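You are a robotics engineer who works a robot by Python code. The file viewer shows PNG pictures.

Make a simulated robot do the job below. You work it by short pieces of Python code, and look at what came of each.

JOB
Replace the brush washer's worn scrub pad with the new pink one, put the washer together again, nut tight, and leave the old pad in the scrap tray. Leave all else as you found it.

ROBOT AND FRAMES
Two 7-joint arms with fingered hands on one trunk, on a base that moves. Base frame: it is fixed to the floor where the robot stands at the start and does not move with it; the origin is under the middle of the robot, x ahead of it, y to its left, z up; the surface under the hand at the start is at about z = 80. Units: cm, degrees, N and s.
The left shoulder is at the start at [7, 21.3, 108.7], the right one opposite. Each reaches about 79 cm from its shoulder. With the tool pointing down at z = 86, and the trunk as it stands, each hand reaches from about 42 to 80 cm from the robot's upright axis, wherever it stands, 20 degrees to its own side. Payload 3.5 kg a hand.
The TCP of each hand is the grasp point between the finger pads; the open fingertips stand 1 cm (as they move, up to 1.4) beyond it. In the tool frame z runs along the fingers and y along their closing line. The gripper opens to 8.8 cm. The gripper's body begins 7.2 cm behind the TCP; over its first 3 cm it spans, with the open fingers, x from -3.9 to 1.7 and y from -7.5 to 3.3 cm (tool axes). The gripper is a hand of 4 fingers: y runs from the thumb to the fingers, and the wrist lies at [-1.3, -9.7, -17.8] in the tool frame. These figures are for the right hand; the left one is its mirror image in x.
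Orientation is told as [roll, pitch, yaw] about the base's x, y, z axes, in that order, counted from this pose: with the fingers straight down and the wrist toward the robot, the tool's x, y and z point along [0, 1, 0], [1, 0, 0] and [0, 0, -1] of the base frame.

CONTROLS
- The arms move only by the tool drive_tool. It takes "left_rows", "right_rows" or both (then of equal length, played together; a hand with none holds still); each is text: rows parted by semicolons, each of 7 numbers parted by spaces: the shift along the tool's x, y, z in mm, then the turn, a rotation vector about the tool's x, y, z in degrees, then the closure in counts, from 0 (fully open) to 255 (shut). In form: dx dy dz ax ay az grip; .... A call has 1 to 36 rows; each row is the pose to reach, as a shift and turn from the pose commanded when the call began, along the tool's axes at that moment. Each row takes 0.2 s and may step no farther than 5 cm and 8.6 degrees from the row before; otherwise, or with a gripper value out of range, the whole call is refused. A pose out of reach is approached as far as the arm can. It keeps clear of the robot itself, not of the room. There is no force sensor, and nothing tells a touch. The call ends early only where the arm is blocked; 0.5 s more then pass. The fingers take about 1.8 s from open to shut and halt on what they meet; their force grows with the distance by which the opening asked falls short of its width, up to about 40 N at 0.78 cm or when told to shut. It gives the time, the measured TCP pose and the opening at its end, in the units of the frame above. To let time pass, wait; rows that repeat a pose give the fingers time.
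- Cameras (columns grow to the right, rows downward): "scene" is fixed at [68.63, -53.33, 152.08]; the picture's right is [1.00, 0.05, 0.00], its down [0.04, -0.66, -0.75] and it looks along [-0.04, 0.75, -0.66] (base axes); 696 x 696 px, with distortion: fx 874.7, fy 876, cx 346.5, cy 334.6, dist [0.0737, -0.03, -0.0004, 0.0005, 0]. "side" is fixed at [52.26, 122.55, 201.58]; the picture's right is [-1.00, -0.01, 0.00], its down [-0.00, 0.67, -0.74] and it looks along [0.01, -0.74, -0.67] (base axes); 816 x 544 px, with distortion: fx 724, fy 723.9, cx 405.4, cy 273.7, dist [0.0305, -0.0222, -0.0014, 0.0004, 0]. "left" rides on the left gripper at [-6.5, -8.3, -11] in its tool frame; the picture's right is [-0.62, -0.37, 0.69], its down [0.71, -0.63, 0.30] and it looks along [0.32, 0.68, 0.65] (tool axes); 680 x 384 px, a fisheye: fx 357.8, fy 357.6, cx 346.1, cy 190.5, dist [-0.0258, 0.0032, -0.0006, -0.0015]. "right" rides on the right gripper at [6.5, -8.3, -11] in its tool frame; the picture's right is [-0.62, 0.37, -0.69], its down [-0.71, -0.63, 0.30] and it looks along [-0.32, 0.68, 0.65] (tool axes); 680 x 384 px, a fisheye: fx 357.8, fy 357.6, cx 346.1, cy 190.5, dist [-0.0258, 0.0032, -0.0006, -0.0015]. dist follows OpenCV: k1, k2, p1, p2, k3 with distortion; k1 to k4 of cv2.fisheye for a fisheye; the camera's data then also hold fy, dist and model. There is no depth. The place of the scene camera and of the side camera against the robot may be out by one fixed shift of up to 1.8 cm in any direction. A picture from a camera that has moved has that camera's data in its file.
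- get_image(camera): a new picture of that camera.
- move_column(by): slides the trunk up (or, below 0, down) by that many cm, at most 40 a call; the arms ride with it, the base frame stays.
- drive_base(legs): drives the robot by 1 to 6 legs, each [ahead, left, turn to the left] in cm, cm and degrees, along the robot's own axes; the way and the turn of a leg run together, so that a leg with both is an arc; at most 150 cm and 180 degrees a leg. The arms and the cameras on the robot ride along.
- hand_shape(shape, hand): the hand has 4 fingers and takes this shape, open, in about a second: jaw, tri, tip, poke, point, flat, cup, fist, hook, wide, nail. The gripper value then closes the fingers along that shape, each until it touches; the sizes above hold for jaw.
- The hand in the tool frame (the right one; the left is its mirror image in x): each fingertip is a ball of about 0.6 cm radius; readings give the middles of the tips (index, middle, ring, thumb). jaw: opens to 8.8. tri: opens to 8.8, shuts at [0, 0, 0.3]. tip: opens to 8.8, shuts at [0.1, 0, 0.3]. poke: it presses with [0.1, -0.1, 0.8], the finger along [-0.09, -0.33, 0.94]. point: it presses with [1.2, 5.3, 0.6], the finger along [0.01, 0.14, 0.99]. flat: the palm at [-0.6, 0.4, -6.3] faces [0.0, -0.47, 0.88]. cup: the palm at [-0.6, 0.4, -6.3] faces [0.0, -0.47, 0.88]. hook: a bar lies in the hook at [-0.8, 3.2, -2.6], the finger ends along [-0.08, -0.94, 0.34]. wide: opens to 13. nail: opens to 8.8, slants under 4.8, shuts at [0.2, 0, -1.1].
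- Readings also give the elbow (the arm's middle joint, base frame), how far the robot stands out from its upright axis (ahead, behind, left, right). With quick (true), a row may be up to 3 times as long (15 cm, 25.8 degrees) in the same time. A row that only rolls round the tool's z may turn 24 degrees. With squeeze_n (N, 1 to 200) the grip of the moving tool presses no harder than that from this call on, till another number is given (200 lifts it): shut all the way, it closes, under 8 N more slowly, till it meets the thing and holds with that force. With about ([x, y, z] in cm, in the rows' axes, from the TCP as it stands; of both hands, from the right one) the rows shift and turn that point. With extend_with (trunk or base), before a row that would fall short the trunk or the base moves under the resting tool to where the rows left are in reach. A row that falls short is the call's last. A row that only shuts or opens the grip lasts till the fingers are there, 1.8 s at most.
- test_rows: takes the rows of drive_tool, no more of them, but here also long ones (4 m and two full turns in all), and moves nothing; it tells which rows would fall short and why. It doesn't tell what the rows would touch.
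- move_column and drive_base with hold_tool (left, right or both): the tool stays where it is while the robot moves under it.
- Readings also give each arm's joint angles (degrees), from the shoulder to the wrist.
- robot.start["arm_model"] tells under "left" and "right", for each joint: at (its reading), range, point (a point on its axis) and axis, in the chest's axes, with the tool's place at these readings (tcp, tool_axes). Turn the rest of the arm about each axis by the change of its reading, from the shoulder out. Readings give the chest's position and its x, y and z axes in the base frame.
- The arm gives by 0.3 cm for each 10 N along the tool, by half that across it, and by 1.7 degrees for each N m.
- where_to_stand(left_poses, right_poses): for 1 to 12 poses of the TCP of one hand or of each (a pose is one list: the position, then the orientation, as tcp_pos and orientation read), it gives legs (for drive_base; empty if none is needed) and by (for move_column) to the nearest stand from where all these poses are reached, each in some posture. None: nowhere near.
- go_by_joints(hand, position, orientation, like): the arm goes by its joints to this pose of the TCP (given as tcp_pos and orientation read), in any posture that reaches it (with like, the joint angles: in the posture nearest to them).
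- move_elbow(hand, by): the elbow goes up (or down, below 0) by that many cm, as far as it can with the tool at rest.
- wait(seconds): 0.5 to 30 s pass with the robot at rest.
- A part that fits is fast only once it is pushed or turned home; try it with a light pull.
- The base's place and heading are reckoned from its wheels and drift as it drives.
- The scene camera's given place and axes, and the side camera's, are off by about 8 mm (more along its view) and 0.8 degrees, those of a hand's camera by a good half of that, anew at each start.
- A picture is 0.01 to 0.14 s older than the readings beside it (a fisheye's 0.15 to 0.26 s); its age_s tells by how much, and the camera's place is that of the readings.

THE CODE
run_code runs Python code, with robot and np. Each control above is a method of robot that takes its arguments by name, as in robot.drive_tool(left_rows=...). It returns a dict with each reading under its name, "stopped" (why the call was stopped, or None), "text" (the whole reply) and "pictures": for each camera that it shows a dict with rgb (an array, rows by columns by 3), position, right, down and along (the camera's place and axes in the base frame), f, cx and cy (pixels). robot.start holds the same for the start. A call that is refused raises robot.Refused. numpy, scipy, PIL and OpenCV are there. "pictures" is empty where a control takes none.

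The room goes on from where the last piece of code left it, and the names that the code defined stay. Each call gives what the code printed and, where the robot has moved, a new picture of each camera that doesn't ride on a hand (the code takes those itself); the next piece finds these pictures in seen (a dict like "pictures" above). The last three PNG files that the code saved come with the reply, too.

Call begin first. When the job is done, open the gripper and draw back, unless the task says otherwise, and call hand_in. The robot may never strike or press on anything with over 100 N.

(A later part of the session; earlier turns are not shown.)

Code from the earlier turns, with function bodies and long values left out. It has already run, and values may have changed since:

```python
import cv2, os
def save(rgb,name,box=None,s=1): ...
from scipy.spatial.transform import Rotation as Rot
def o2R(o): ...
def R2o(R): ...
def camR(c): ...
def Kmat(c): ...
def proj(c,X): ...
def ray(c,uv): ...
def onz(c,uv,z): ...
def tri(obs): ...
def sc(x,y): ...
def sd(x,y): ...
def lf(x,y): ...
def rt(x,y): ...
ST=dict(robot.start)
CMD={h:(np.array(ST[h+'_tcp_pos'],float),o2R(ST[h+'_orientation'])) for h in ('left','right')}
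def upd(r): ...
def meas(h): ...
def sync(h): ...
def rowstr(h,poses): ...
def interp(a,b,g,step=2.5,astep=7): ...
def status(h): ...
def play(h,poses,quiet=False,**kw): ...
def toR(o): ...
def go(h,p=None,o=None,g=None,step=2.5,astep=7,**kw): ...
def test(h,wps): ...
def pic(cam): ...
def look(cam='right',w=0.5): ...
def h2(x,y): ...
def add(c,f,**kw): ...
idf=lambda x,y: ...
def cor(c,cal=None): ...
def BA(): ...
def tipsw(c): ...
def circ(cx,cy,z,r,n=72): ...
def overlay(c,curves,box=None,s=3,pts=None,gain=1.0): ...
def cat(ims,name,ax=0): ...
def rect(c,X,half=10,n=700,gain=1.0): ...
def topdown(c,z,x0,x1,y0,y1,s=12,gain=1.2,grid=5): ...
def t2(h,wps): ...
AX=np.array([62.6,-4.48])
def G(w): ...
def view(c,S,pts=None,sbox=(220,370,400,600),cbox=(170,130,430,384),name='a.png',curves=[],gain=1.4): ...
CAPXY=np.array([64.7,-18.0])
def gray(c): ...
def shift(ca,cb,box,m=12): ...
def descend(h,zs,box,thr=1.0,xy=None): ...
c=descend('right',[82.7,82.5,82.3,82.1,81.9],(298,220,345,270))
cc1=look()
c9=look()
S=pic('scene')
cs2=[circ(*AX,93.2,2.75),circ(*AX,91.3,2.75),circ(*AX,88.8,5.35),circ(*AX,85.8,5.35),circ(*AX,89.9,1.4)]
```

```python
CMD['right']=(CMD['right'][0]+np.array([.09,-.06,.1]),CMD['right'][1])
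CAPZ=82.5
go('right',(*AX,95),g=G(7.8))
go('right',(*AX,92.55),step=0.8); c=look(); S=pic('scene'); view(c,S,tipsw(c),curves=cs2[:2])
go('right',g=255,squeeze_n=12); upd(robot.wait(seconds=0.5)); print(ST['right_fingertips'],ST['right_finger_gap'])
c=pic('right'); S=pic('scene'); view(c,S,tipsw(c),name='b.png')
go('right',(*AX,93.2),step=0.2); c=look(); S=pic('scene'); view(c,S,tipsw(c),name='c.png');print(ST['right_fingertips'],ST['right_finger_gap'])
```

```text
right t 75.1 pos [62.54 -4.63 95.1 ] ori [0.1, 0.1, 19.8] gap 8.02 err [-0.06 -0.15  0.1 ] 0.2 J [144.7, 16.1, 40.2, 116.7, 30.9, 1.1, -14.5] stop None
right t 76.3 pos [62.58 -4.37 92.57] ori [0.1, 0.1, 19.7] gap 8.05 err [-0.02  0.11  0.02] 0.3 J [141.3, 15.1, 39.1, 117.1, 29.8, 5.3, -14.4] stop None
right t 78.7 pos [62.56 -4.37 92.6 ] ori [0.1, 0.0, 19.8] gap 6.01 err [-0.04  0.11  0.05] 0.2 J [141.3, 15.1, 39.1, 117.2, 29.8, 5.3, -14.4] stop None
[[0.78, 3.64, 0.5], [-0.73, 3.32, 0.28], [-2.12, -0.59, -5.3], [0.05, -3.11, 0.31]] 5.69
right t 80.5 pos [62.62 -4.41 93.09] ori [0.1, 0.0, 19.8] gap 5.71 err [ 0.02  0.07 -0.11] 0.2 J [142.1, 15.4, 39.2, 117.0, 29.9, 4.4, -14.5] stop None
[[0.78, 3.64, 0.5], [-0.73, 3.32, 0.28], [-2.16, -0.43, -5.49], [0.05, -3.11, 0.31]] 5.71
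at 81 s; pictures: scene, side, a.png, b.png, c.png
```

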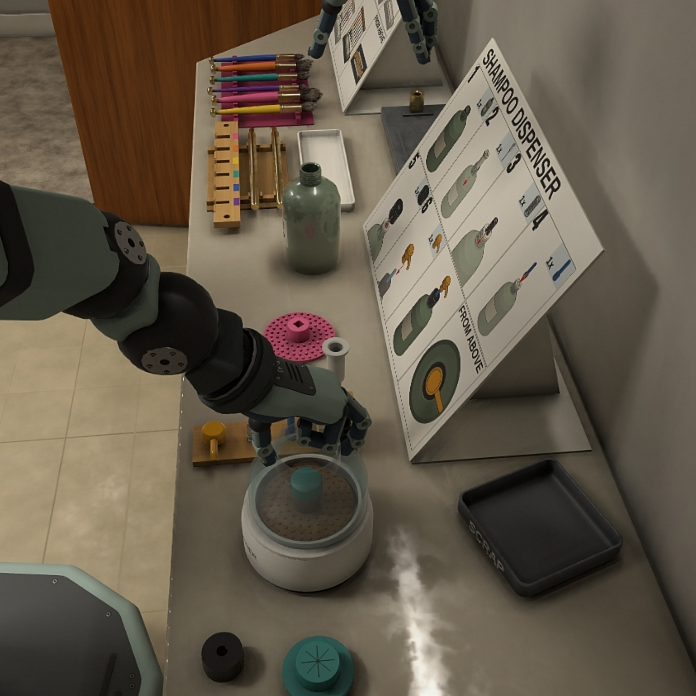

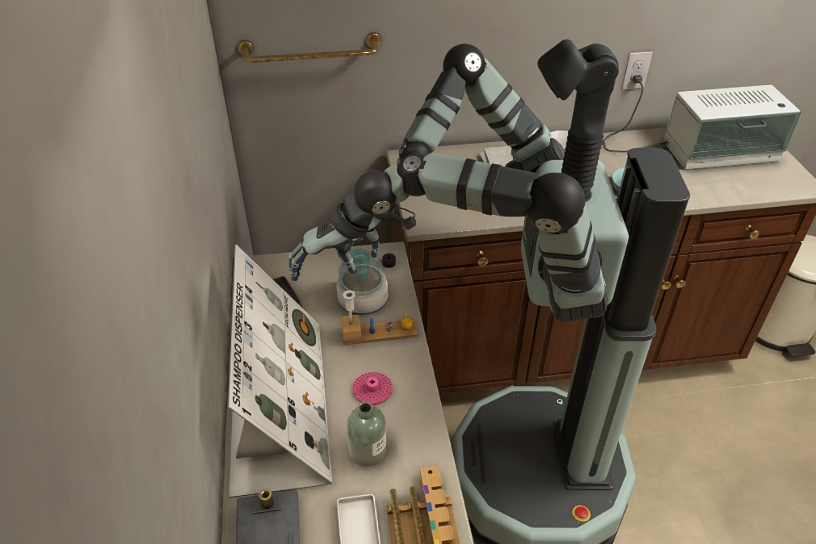

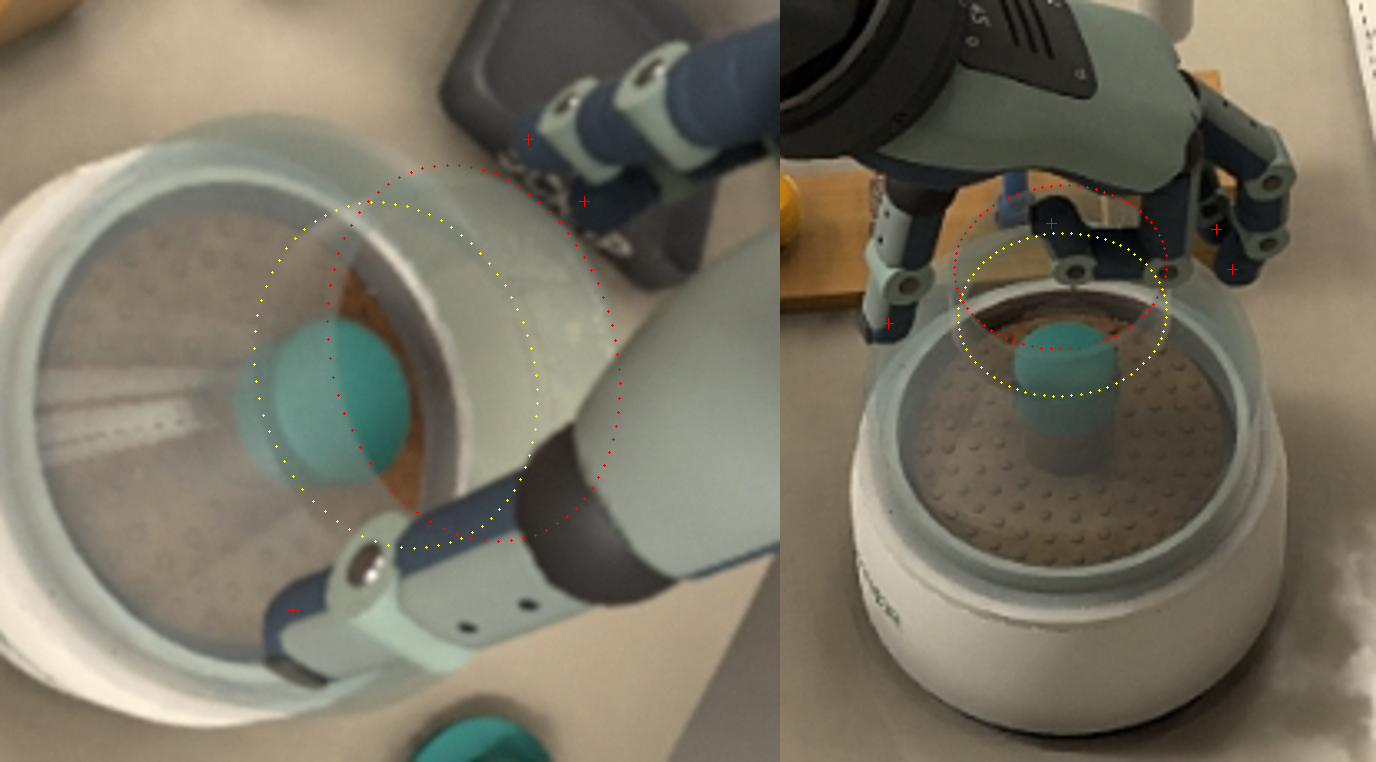

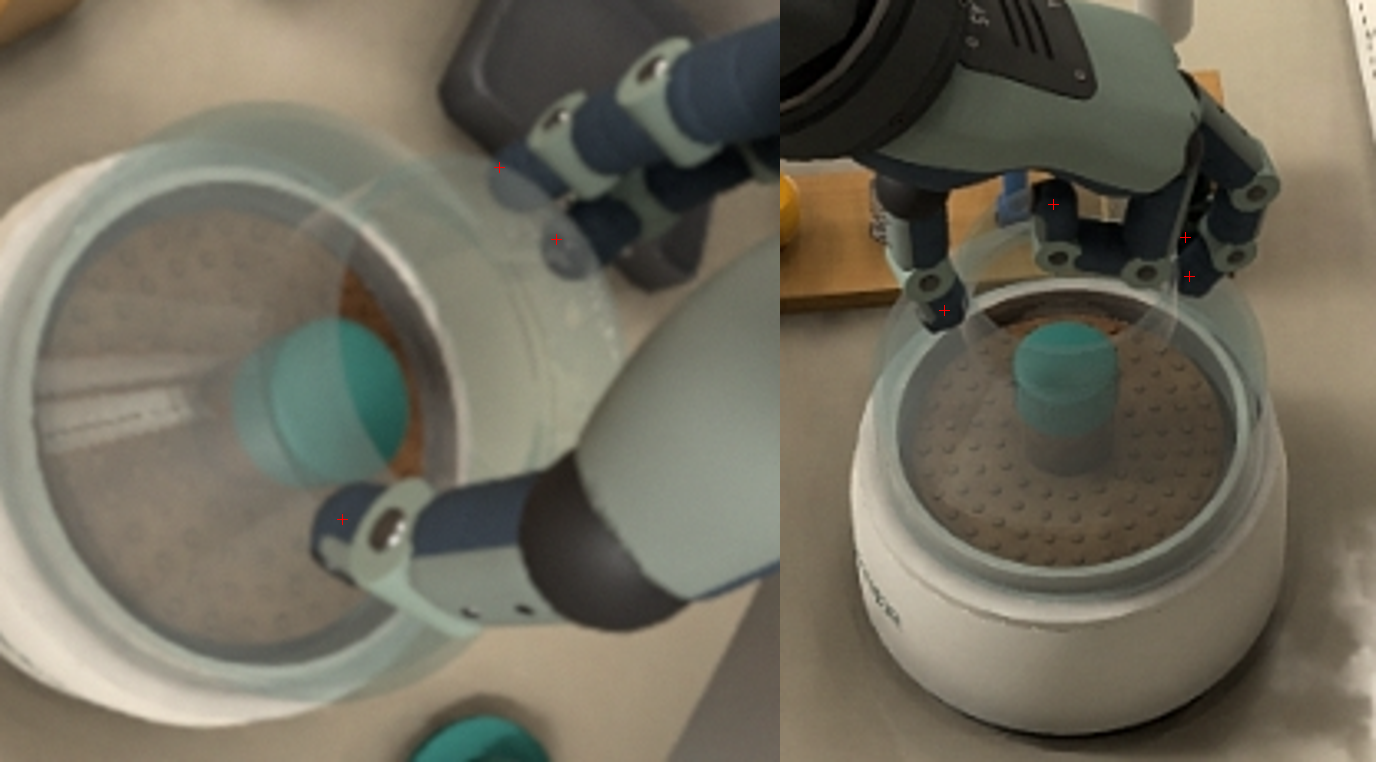

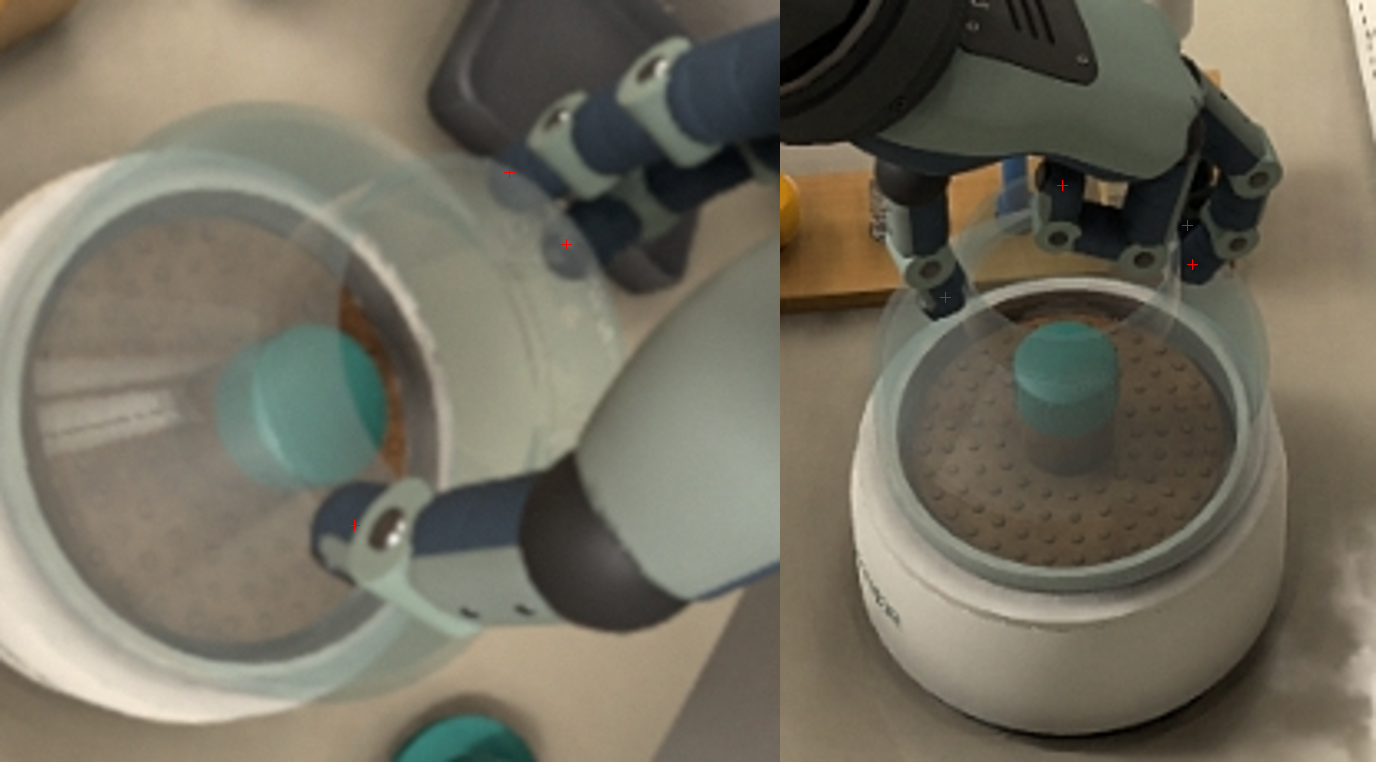

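```python
dome_grip_pic=c
go('right',(*AX,95),step=0.5)
go('right',(*AX,99),step=1); c=look(); S=pic('scene'); view(c,S,tipsw(c),name='a.png');print(ST['right_fingertips'],ST['right_finger_gap'])
DOMEXY=np.array([75.5,-14.0])
t2('right',[((*DOMEXY,99),(0,0,20)),((*DOMEXY,86.5),(0,0,20))])
```

```text
right t 82.3 pos [62.71 -4.47 95.1 ] ori [0.1, 0.0, 19.8] gap 5.76 err [0.11 0.01 0.1 ] 0.2 J [144.6, 15.8, 39.9, 116.5, 30.6, 1.2, -14.4] stop None
right t 83.5 pos [62.61 -4.5  98.93] ori [0.1, 0.0, 19.8] gap 5.63 err [ 0.01 -0.02 -0.07] 0.2 J [149.6, 16.7, 41.1, 114.6, 31.9, -5.7, -14.8] stop None
[[0.78, 3.64, 0.5], [-0.7, 3.34, 0.43], [-2.16, -0.43, -5.49], [0.1, -3.08, 0.22]] 5.63
every row is in reach
at 84 s; pictures: scene, side, a.png
```

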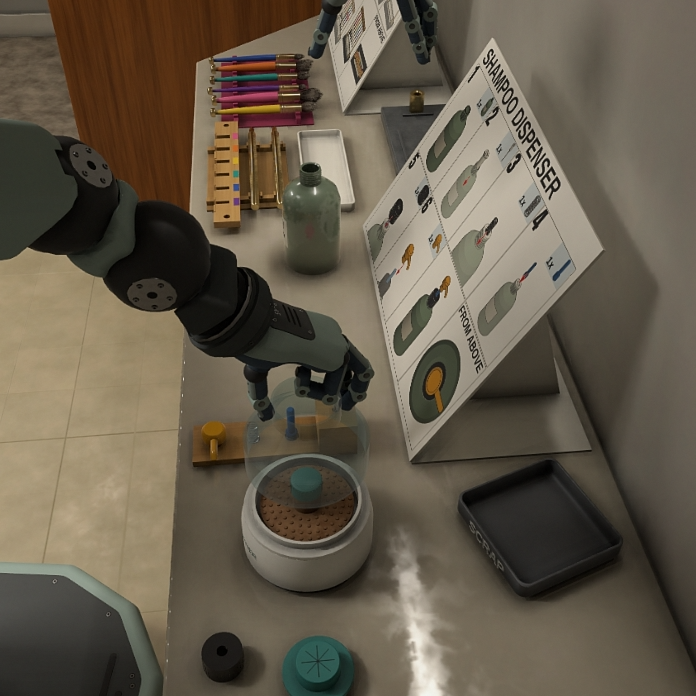

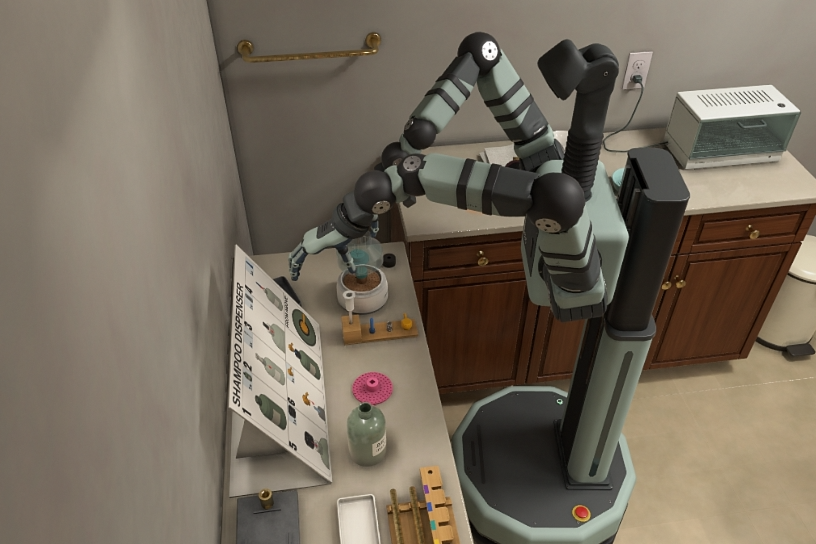

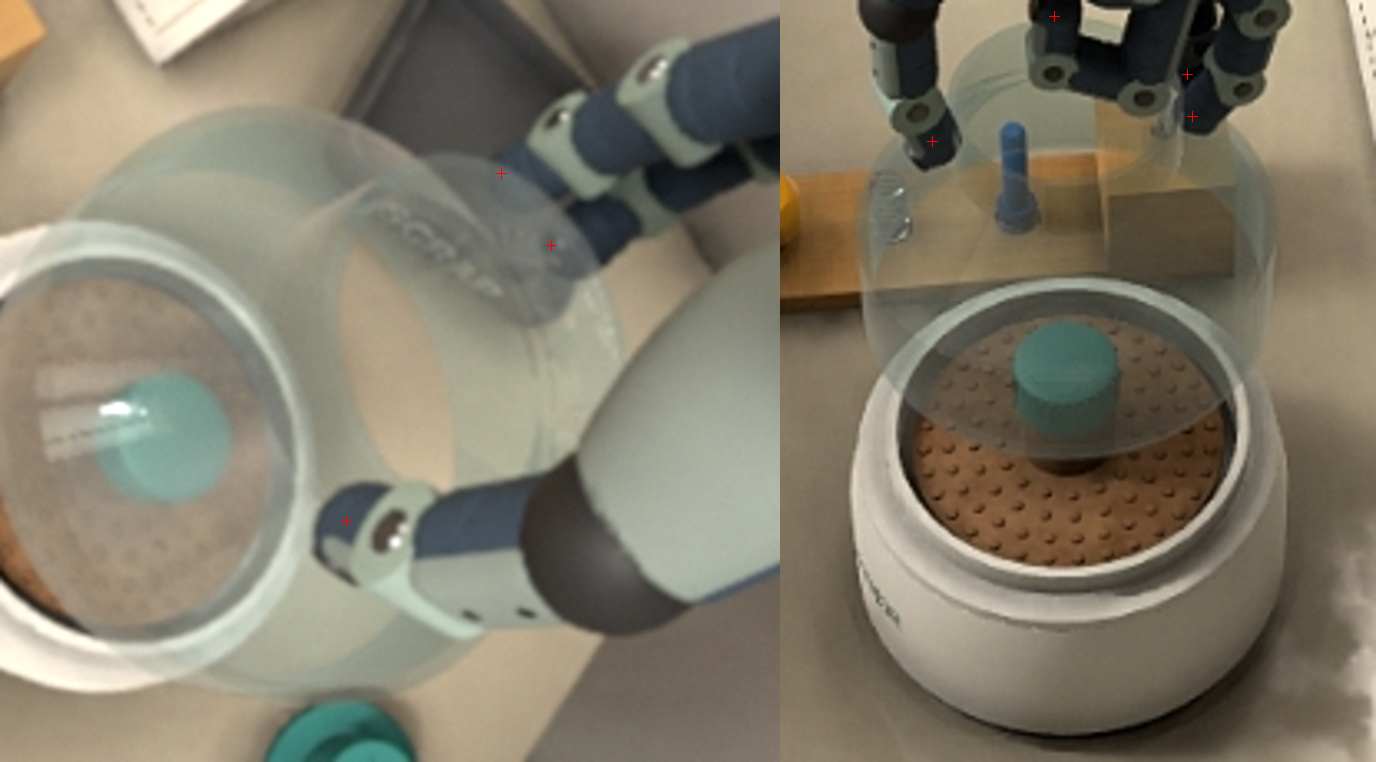

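```python
dome_air_pic=c
go('right',(*DOMEXY,99),step=1.5)
go('right',(*DOMEXY,88.5),step=1.5)
go('right',(*DOMEXY,87.7),step=0.4); c=look(); S=pic('scene'); view(c,S,tipsw(c),sbox=(330,500,520,696),curves=[circ(*DOMEXY,80,5.35)])
c=descend('right',[87.45,87.25,87.05,86.85,86.65,86.45],(255,170,330,215))
```

```text
right t 86.7 pos [ 75.44 -13.91  98.99] ori [0.1, 0.1, 19.8] gap 5.66 err [-0.06  0.09 -0.01] 0.2 J [136.6, 20.0, 31.5, 83.7, 24.7, -20.1, -36.6] stop None
right t 88.7 pos [ 75.62 -14.01  88.56] ori [0.1, 0.0, 19.8] gap 5.66 err [ 0.12 -0.01  0.06] 0.2 J [125.4, 20.3, 29.2, 86.2, 18.2, -7.7, -37.2] stop None
right t 90.0 pos [ 75.59 -14.    87.64] ori [0.1, 0.0, 19.8] gap 5.66 err [ 0.09  0.   -0.06] 0.2 J [124.4, 20.4, 29.0, 86.2, 17.6, -6.7, -37.3] stop None
z 87.45 err [-0.04 -0.02 -0.01] ori [0.1, 0.0, 19.8] shift [ 0.18 -0.01  0.99] tipz [0.5, 0.28, -5.49, 0.27] gap 5.73
z 87.25 err [ 0.09 -0.02  0.01] ori [0.1, 0.0, 19.8] shift [ 0.26 -0.02  0.99] tipz [0.5, 0.28, -5.49, 0.27] gap 5.73
z 87.05 err [ 0.09  0.12 -0.02] ori [0.1, 0.0, 19.8] shift [ 1.14 -0.39  0.96] tipz [0.5, 0.28, -5.49, 0.27] gap 5.73
contact
at 94 s; pictures: scene, side, a.png
```

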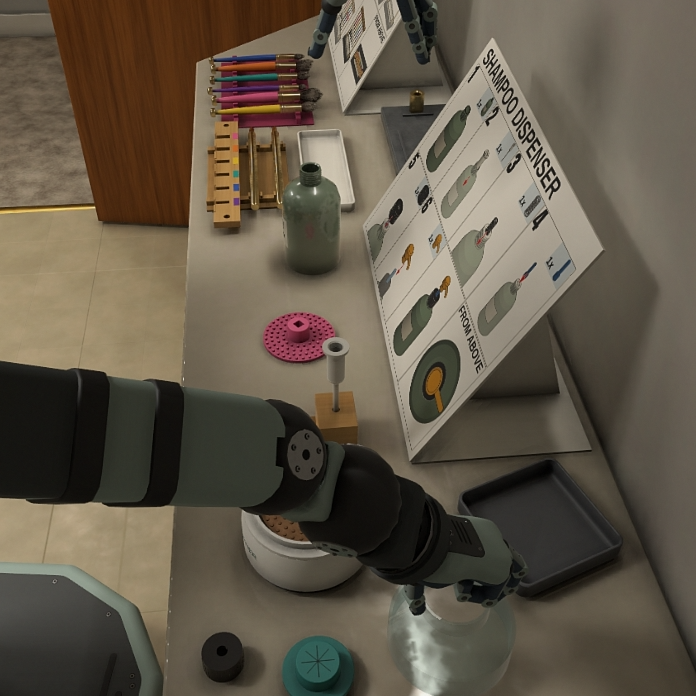

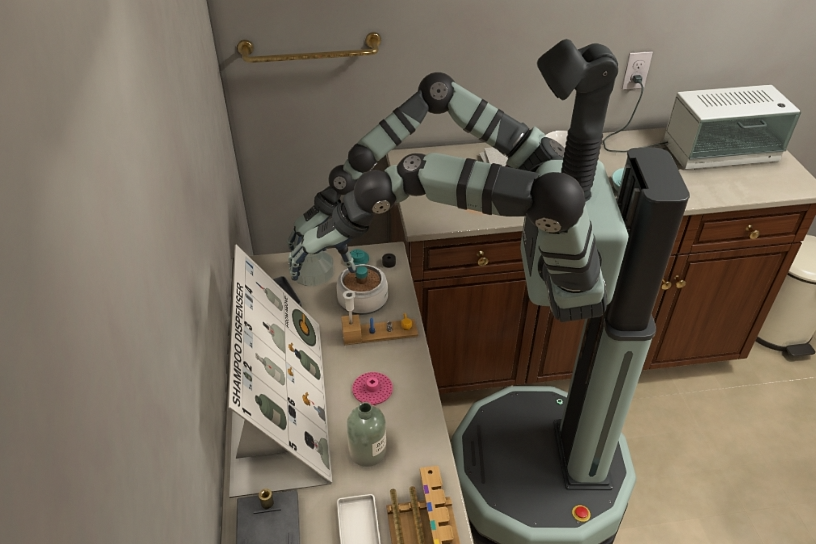

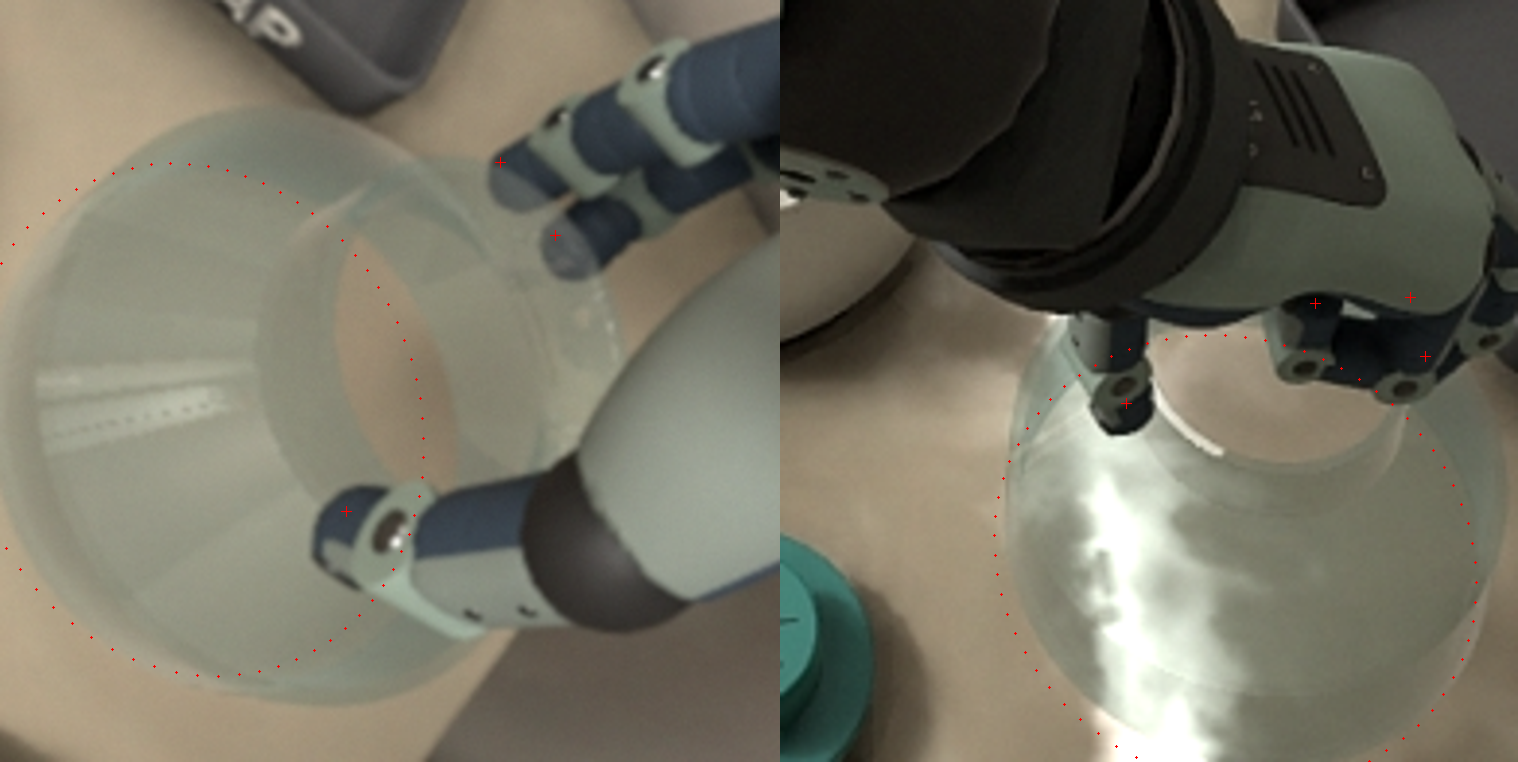

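```python
c=descend('right',[86.85,86.7,86.55],(255,170,330,215),thr=2.5)
S=pic('scene'); view(c,S,tipsw(c),sbox=(330,500,520,696),curves=[circ(*DOMEXY,80,5.35)])
```

```text
z 86.85 err [0.01 0.07 0.01] ori [0.1, 0.0, 19.7] shift [ 0.86 -0.55  0.98] tipz [0.5, 0.28, -5.49, 0.27] gap 5.73
z 86.70 err [-0.06  0.    0.23] ori [0.1, -0.1, 19.7] shift [ 1.39 -0.79  0.98] tipz [0.5, 0.28, -5.49, 0.27] gap 5.73
z 86.55 err [-0.04 -0.01  0.34] ori [0.1, -0.1, 19.8] shift [ 1.5  -0.77  0.98] tipz [0.5, 0.28, -5.49, 0.27] gap 5.74
contact
at 97 s; pictures: scene, side, a.png
```

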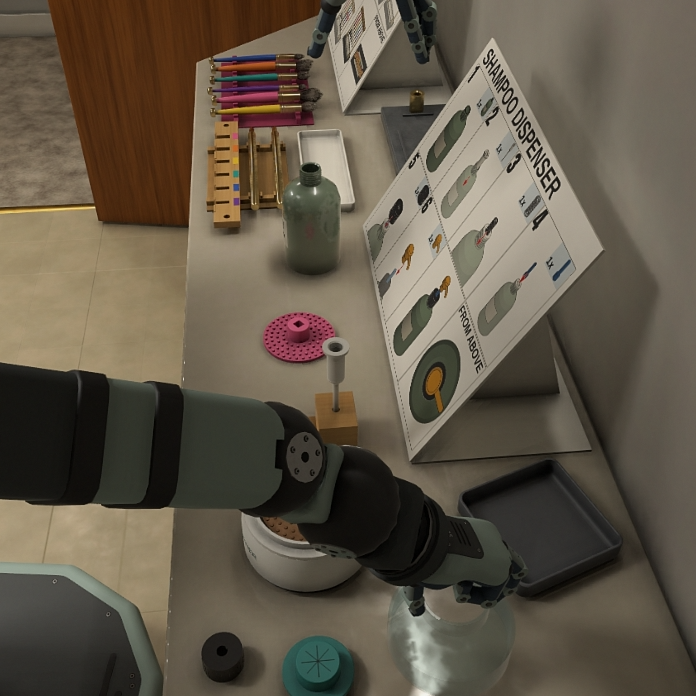

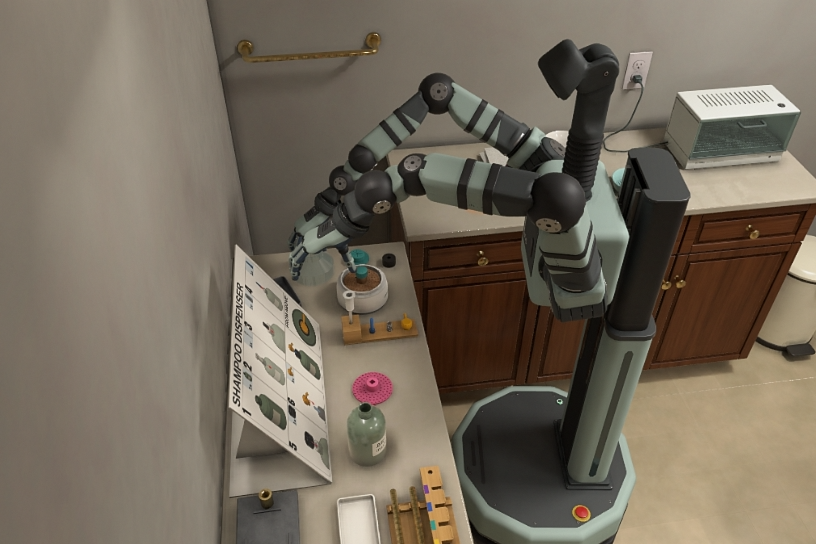

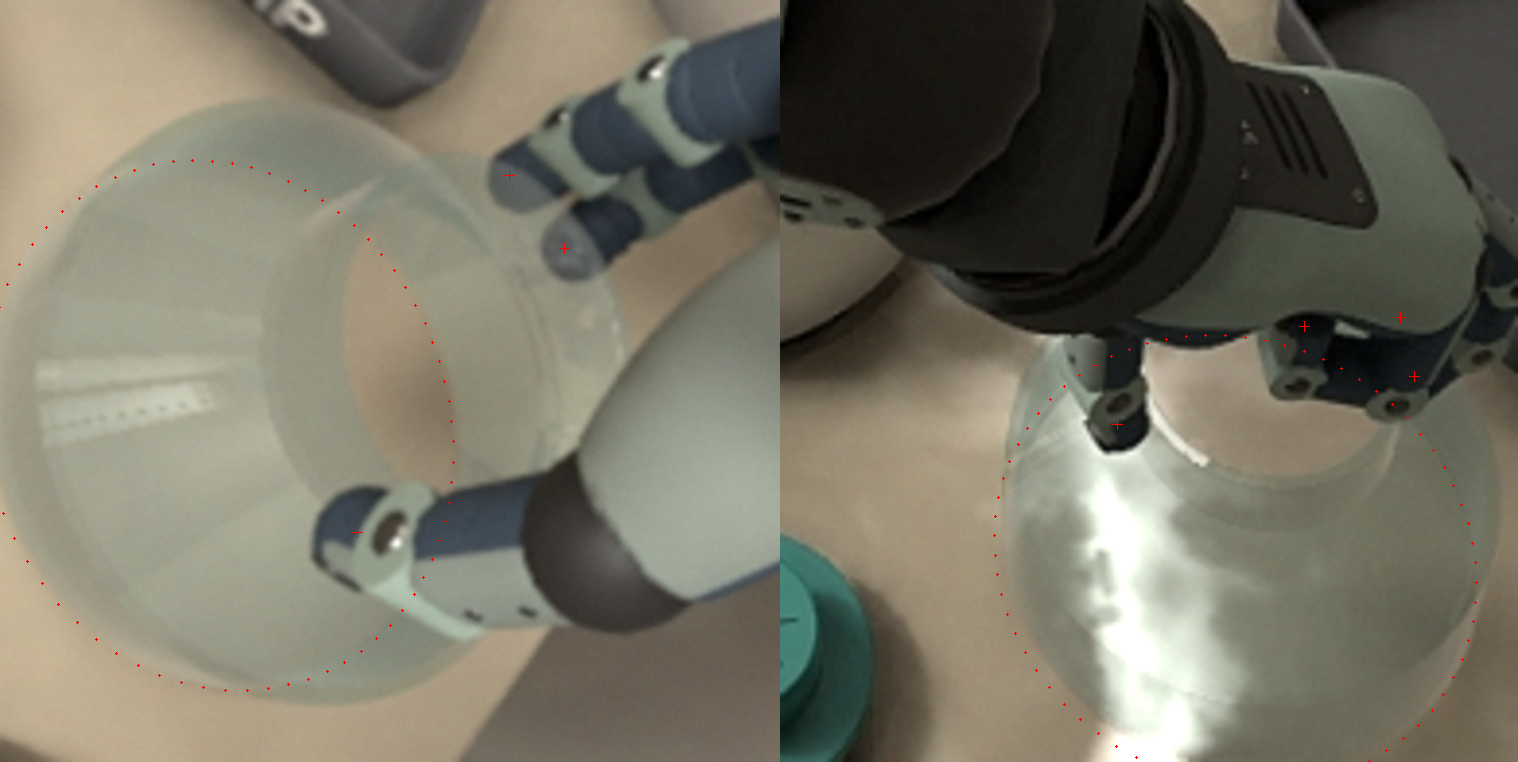

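```python
go('right',(*DOMEXY,86.85),quiet=True); DOMEZ=86.85
go('right',g=G(7.8)); upd(robot.wait(seconds=0.5))
go('right',(*DOMEXY,90),step=1)
go('right',(*DOMEXY,97))
go('right',(*AX,95),g=G(6)); n1=look(); S=pic('scene')
go('right',(*AX,95),(0,0,-30)); n2=look()
go('right',(*AX,95),(0,0,100)); n3=look()
go('right',(*AX,95),(0,0,20))
cs3=[circ(*AX,89.6,1.4),circ(*AX,86.8,4.8)]
cat([overlay(c,cs3,(140,170,340,384),2.6,None,1.3) for c in(n1,n2,n3)],'a.png')
go('right',(52,-13,91),(0,-20,10)); n4=look(); S=pic('scene')
v=rect(n4,(*AX,87),7,900,1.4); overlay(v,cs3,s=1).save('b.png')
overlay(S,cs3,(230,440,390,600),6,gain=1.4).save('c.png')
```

```text
right t 98.4 pos [ 75.56 -13.97  86.9 ] ori [0.1, 0.0, 19.8] gap 7.99 err [0.06 0.03 0.05] 0.2 J [123.3, 20.1, 28.8, 86.1, 17.1, -5.7, -37.3] stop None
right t 100.2 pos [ 75.62 -13.96  90.08] ori [0.1, 0.0, 19.8] gap 7.83 err [0.12 0.04 0.08] 0.2 J [127.4, 20.1, 29.1, 86.3, 18.8, -9.3, -36.6] stop None
right t 101.2 pos [ 75.54 -14.13  97.18] ori [0.1, 0.0, 19.8] gap 7.83 err [ 0.04 -0.13  0.18] 0.2 J [134.7, 20.2, 31.1, 84.4, 23.5, -17.7, -36.6] stop None
right t 103.1 pos [62.63 -4.46 94.96] ori [0.0, 0.0, 19.7] gap 6.14 err [ 0.03  0.02 -0.04] 0.3 J [144.1, 16.4, 40.7, 116.6, 31.5, 1.5, -14.7] stop None
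right t 106.1 pos [62.59 -4.51 94.98] ori [-0.1, 0.0, -29.9] gap 6.15 err [-0.01 -0.03 -0.02] 0.1 J [143.5, -5.0, 45.9, 106.6, 58.4, -12.5, 38.6] stop None
right t 110.8 pos [62.58 -4.52 94.96] ori [-0.2, 0.0, 100.2] gap 6.15 err [-0.02 -0.04 -0.04] 0.3 J [131.8, 20.3, 33.2, 89.9, 0.0, -50.9, -89.8] stop None
right t 114.2 pos [62.5  -4.46 95.17] ori [0.3, -0.3, 19.8] gap 6.15 err [-0.1   0.02  0.17] 0.5 J [144.0, 16.6, 40.8, 116.9, 31.5, 2.1, -14.6] stop None
right t 115.7 pos [55.96 -9.97 92.39] ori [-0.5, -12.8, 13.7] gap 6.15 err [3.96 3.03 1.39] 8.0 J [146.5, 25.5, 38.3, 144.3, 39.4, 34.3, -1.7] stop None
at 116 s; pictures: scene, side, a.png, b.png, c.png
```

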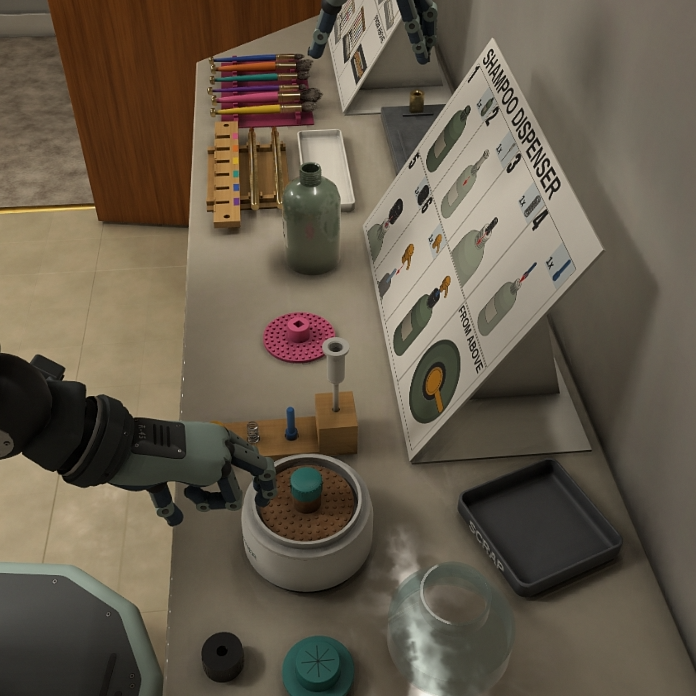

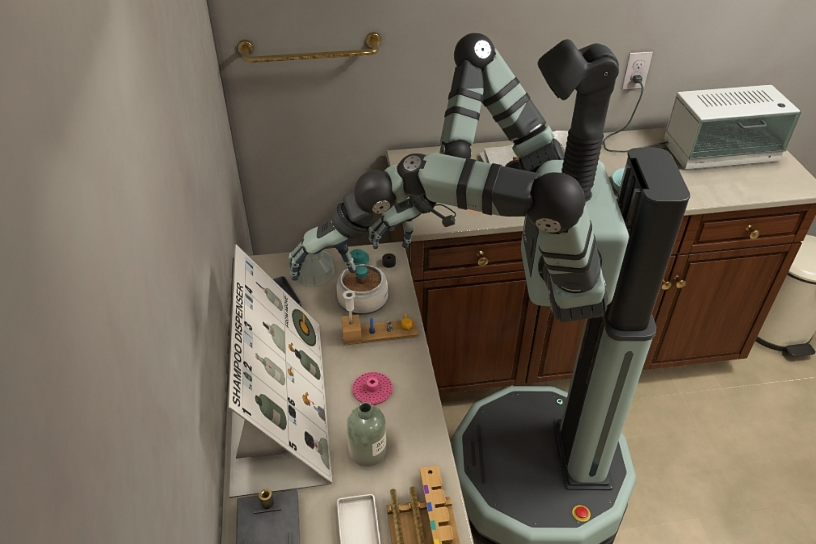

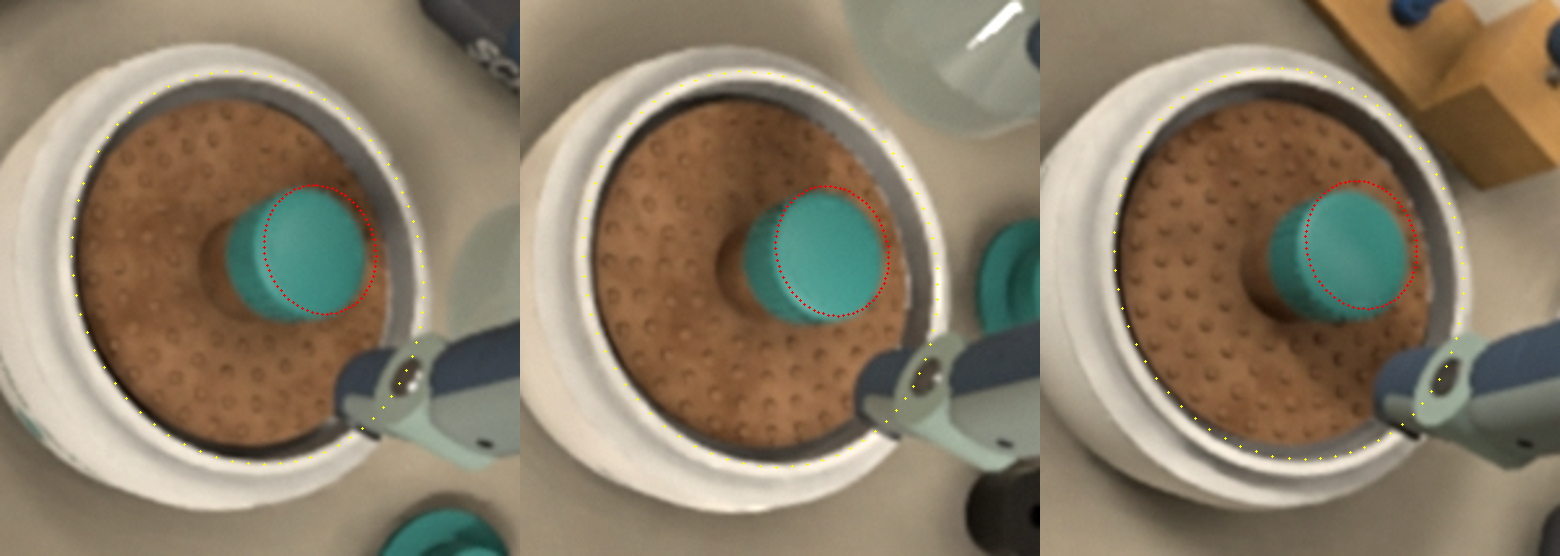

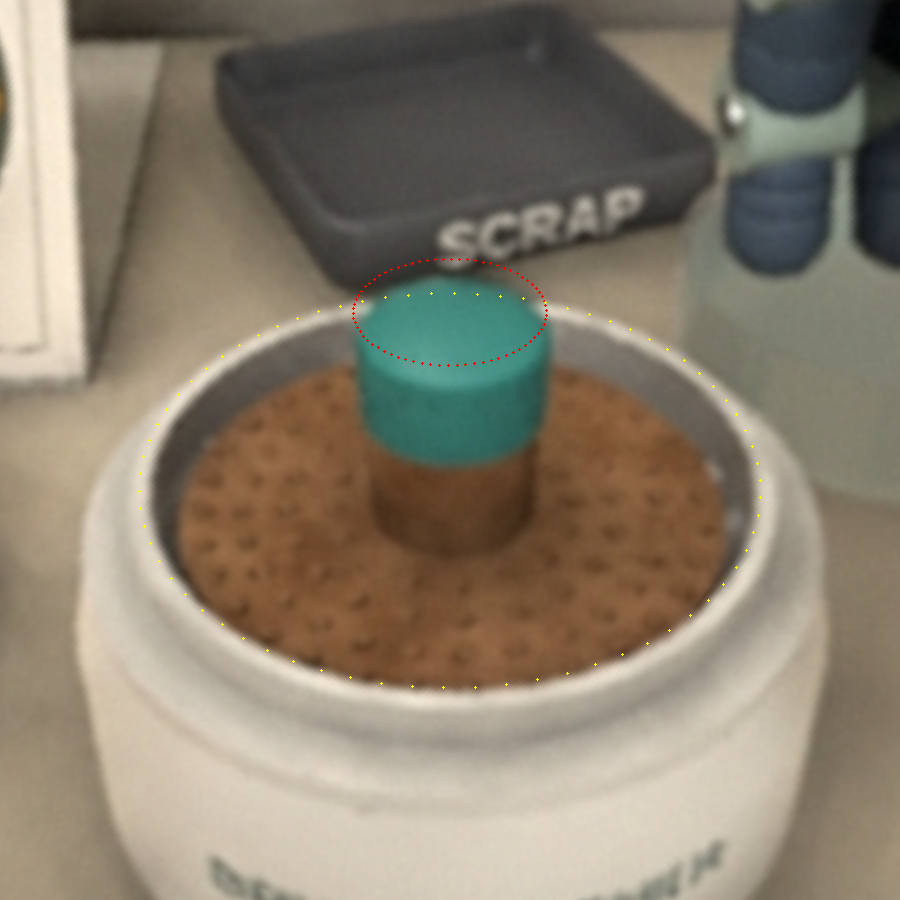

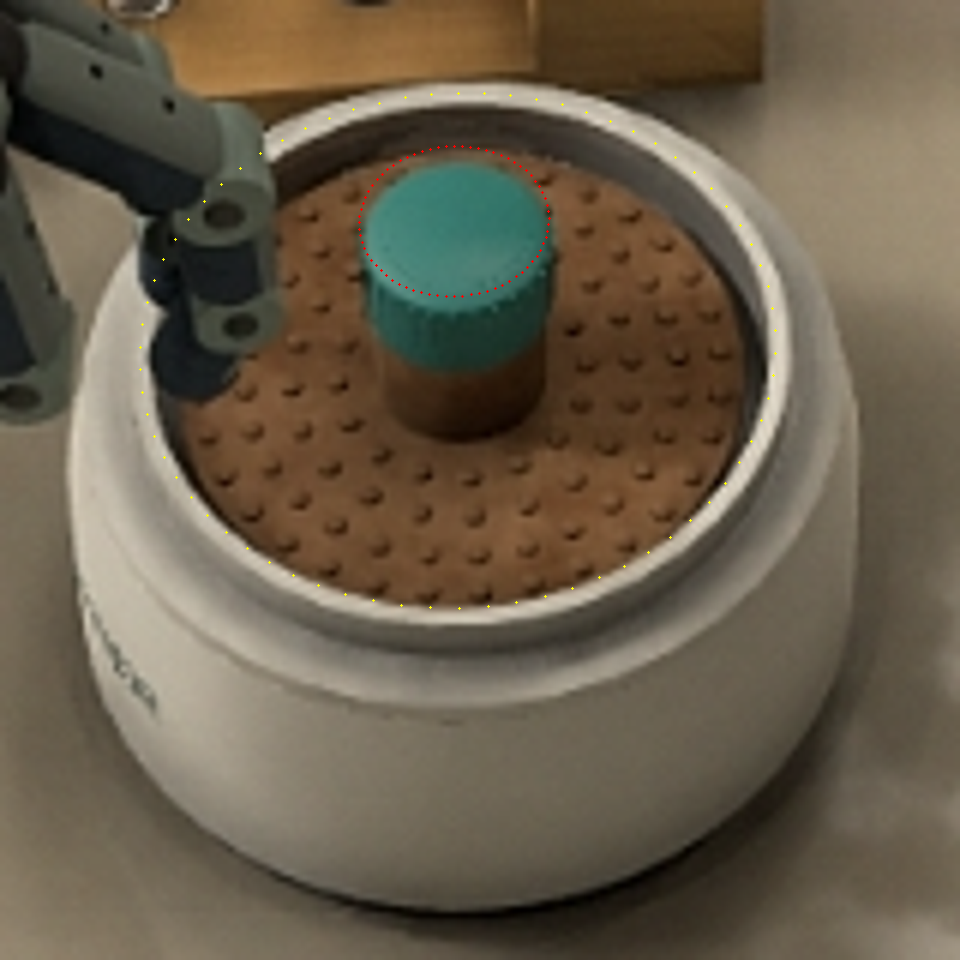

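```python
S_orig=S; n4_orig=n4; n1_orig=n1
_play=play
def play(h,poses,quiet=False,**kw):
    r=_play(h,poses,quiet=quiet,**kw)
    if 'short' in r['text'] or np.linalg.norm(meas(h)[0]-CMD[h][0])>1.5:
        print('FELL SHORT?',r['text'][:300]); sync(h)
    return r
sync('right')
go('right',(*AX,95),(0,0,20))
errs=[]
def settle(h,n=4,d=0.6):
    # estimate the offset of the commanded pose by a few tiny free moves
    p,Rm=CMD[h]; E=[];A=[]
    for i in range(n):
        go(h,p+np.array([0,0,d*(1 if i%2==0 else 0)]),quiet=True); upd(robot.wait(seconds=0.5))
        pm,Rr=meas(h); E.append(pm-CMD[h][0]); A.append(Rot.from_matrix(Rr@Rm.T).as_rotvec())
    e=np.mean(E,0);a=np.mean(A,0); print('offset',e,np.degrees(a),'sd',np.std(E,0))
    CMD[h]=(CMD[h][0]+e,Rot.from_rotvec(a).as_matrix()@Rm); go(h,p,Rm,quiet=True)
settle('right')
go('right',(*AX,92),(0,0,-30),g=G(4.8))
go('right',(*AX,88.85),step=0.8); c=look(); S=pic('scene'); view(c,S,tipsw(c),name='a.png',sbox=(220,400,400,600))
go('right',g=255,squeeze_n=25); upd(robot.wait(seconds=0.7)); print(ST['right_fingertips'],ST['right_finger_gap'])
c=pic('right'); Sa=pic('scene'); view(c,Sa,tipsw(c),name='b.png',sbox=(220,400,400,600))
```

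```text
right t 117.8 pos [62.5  -4.27 94.98] ori [0.1, 0.2, 20.0] gap 6.15 err [-0.1   0.21 -0.02] 0.2 J [142.5, 18.3, 43.9, 116.5, 35.0, 1.8, -15.8] stop None
offset [-0.1  -0.01  0.02] [ 0.03  0.22 -0.  ] sd [0.06 0.08 0.03]
right t 124.7 pos [62.73 -4.36 92.06] ori [0.3, -0.2, -30.2] gap 4.82 err [0.13 0.12 0.06] 0.4 J [136.8, -4.2, 48.1, 106.5, 62.2, -6.5, 40.3] stop None
right t 125.9 pos [62.67 -4.26 88.87] ori [0.2, 0.0, -29.9] gap 4.82 err [0.07 0.22 0.02] 0.2 J [132.8, -5.9, 46.2, 106.5, 61.1, -2.8, 42.6] stop None
right t 128.3 pos [62.68 -4.24 88.85] ori [0.2, 0.0, -29.9] gap 2.08 err [0.08 0.24 0.  ] 0.2 J [132.8, -5.9, 46.2, 106.5, 61.1, -2.8, 42.6] stop None
[[0.74, 1.45, 0.31], [-0.81, 1.62, 0.39], [-2.09, -0.51, -5.32], [0.09, -1.73, 0.16]] 2.08
at 129 s; pictures: scene, side, a.png, b.png
```

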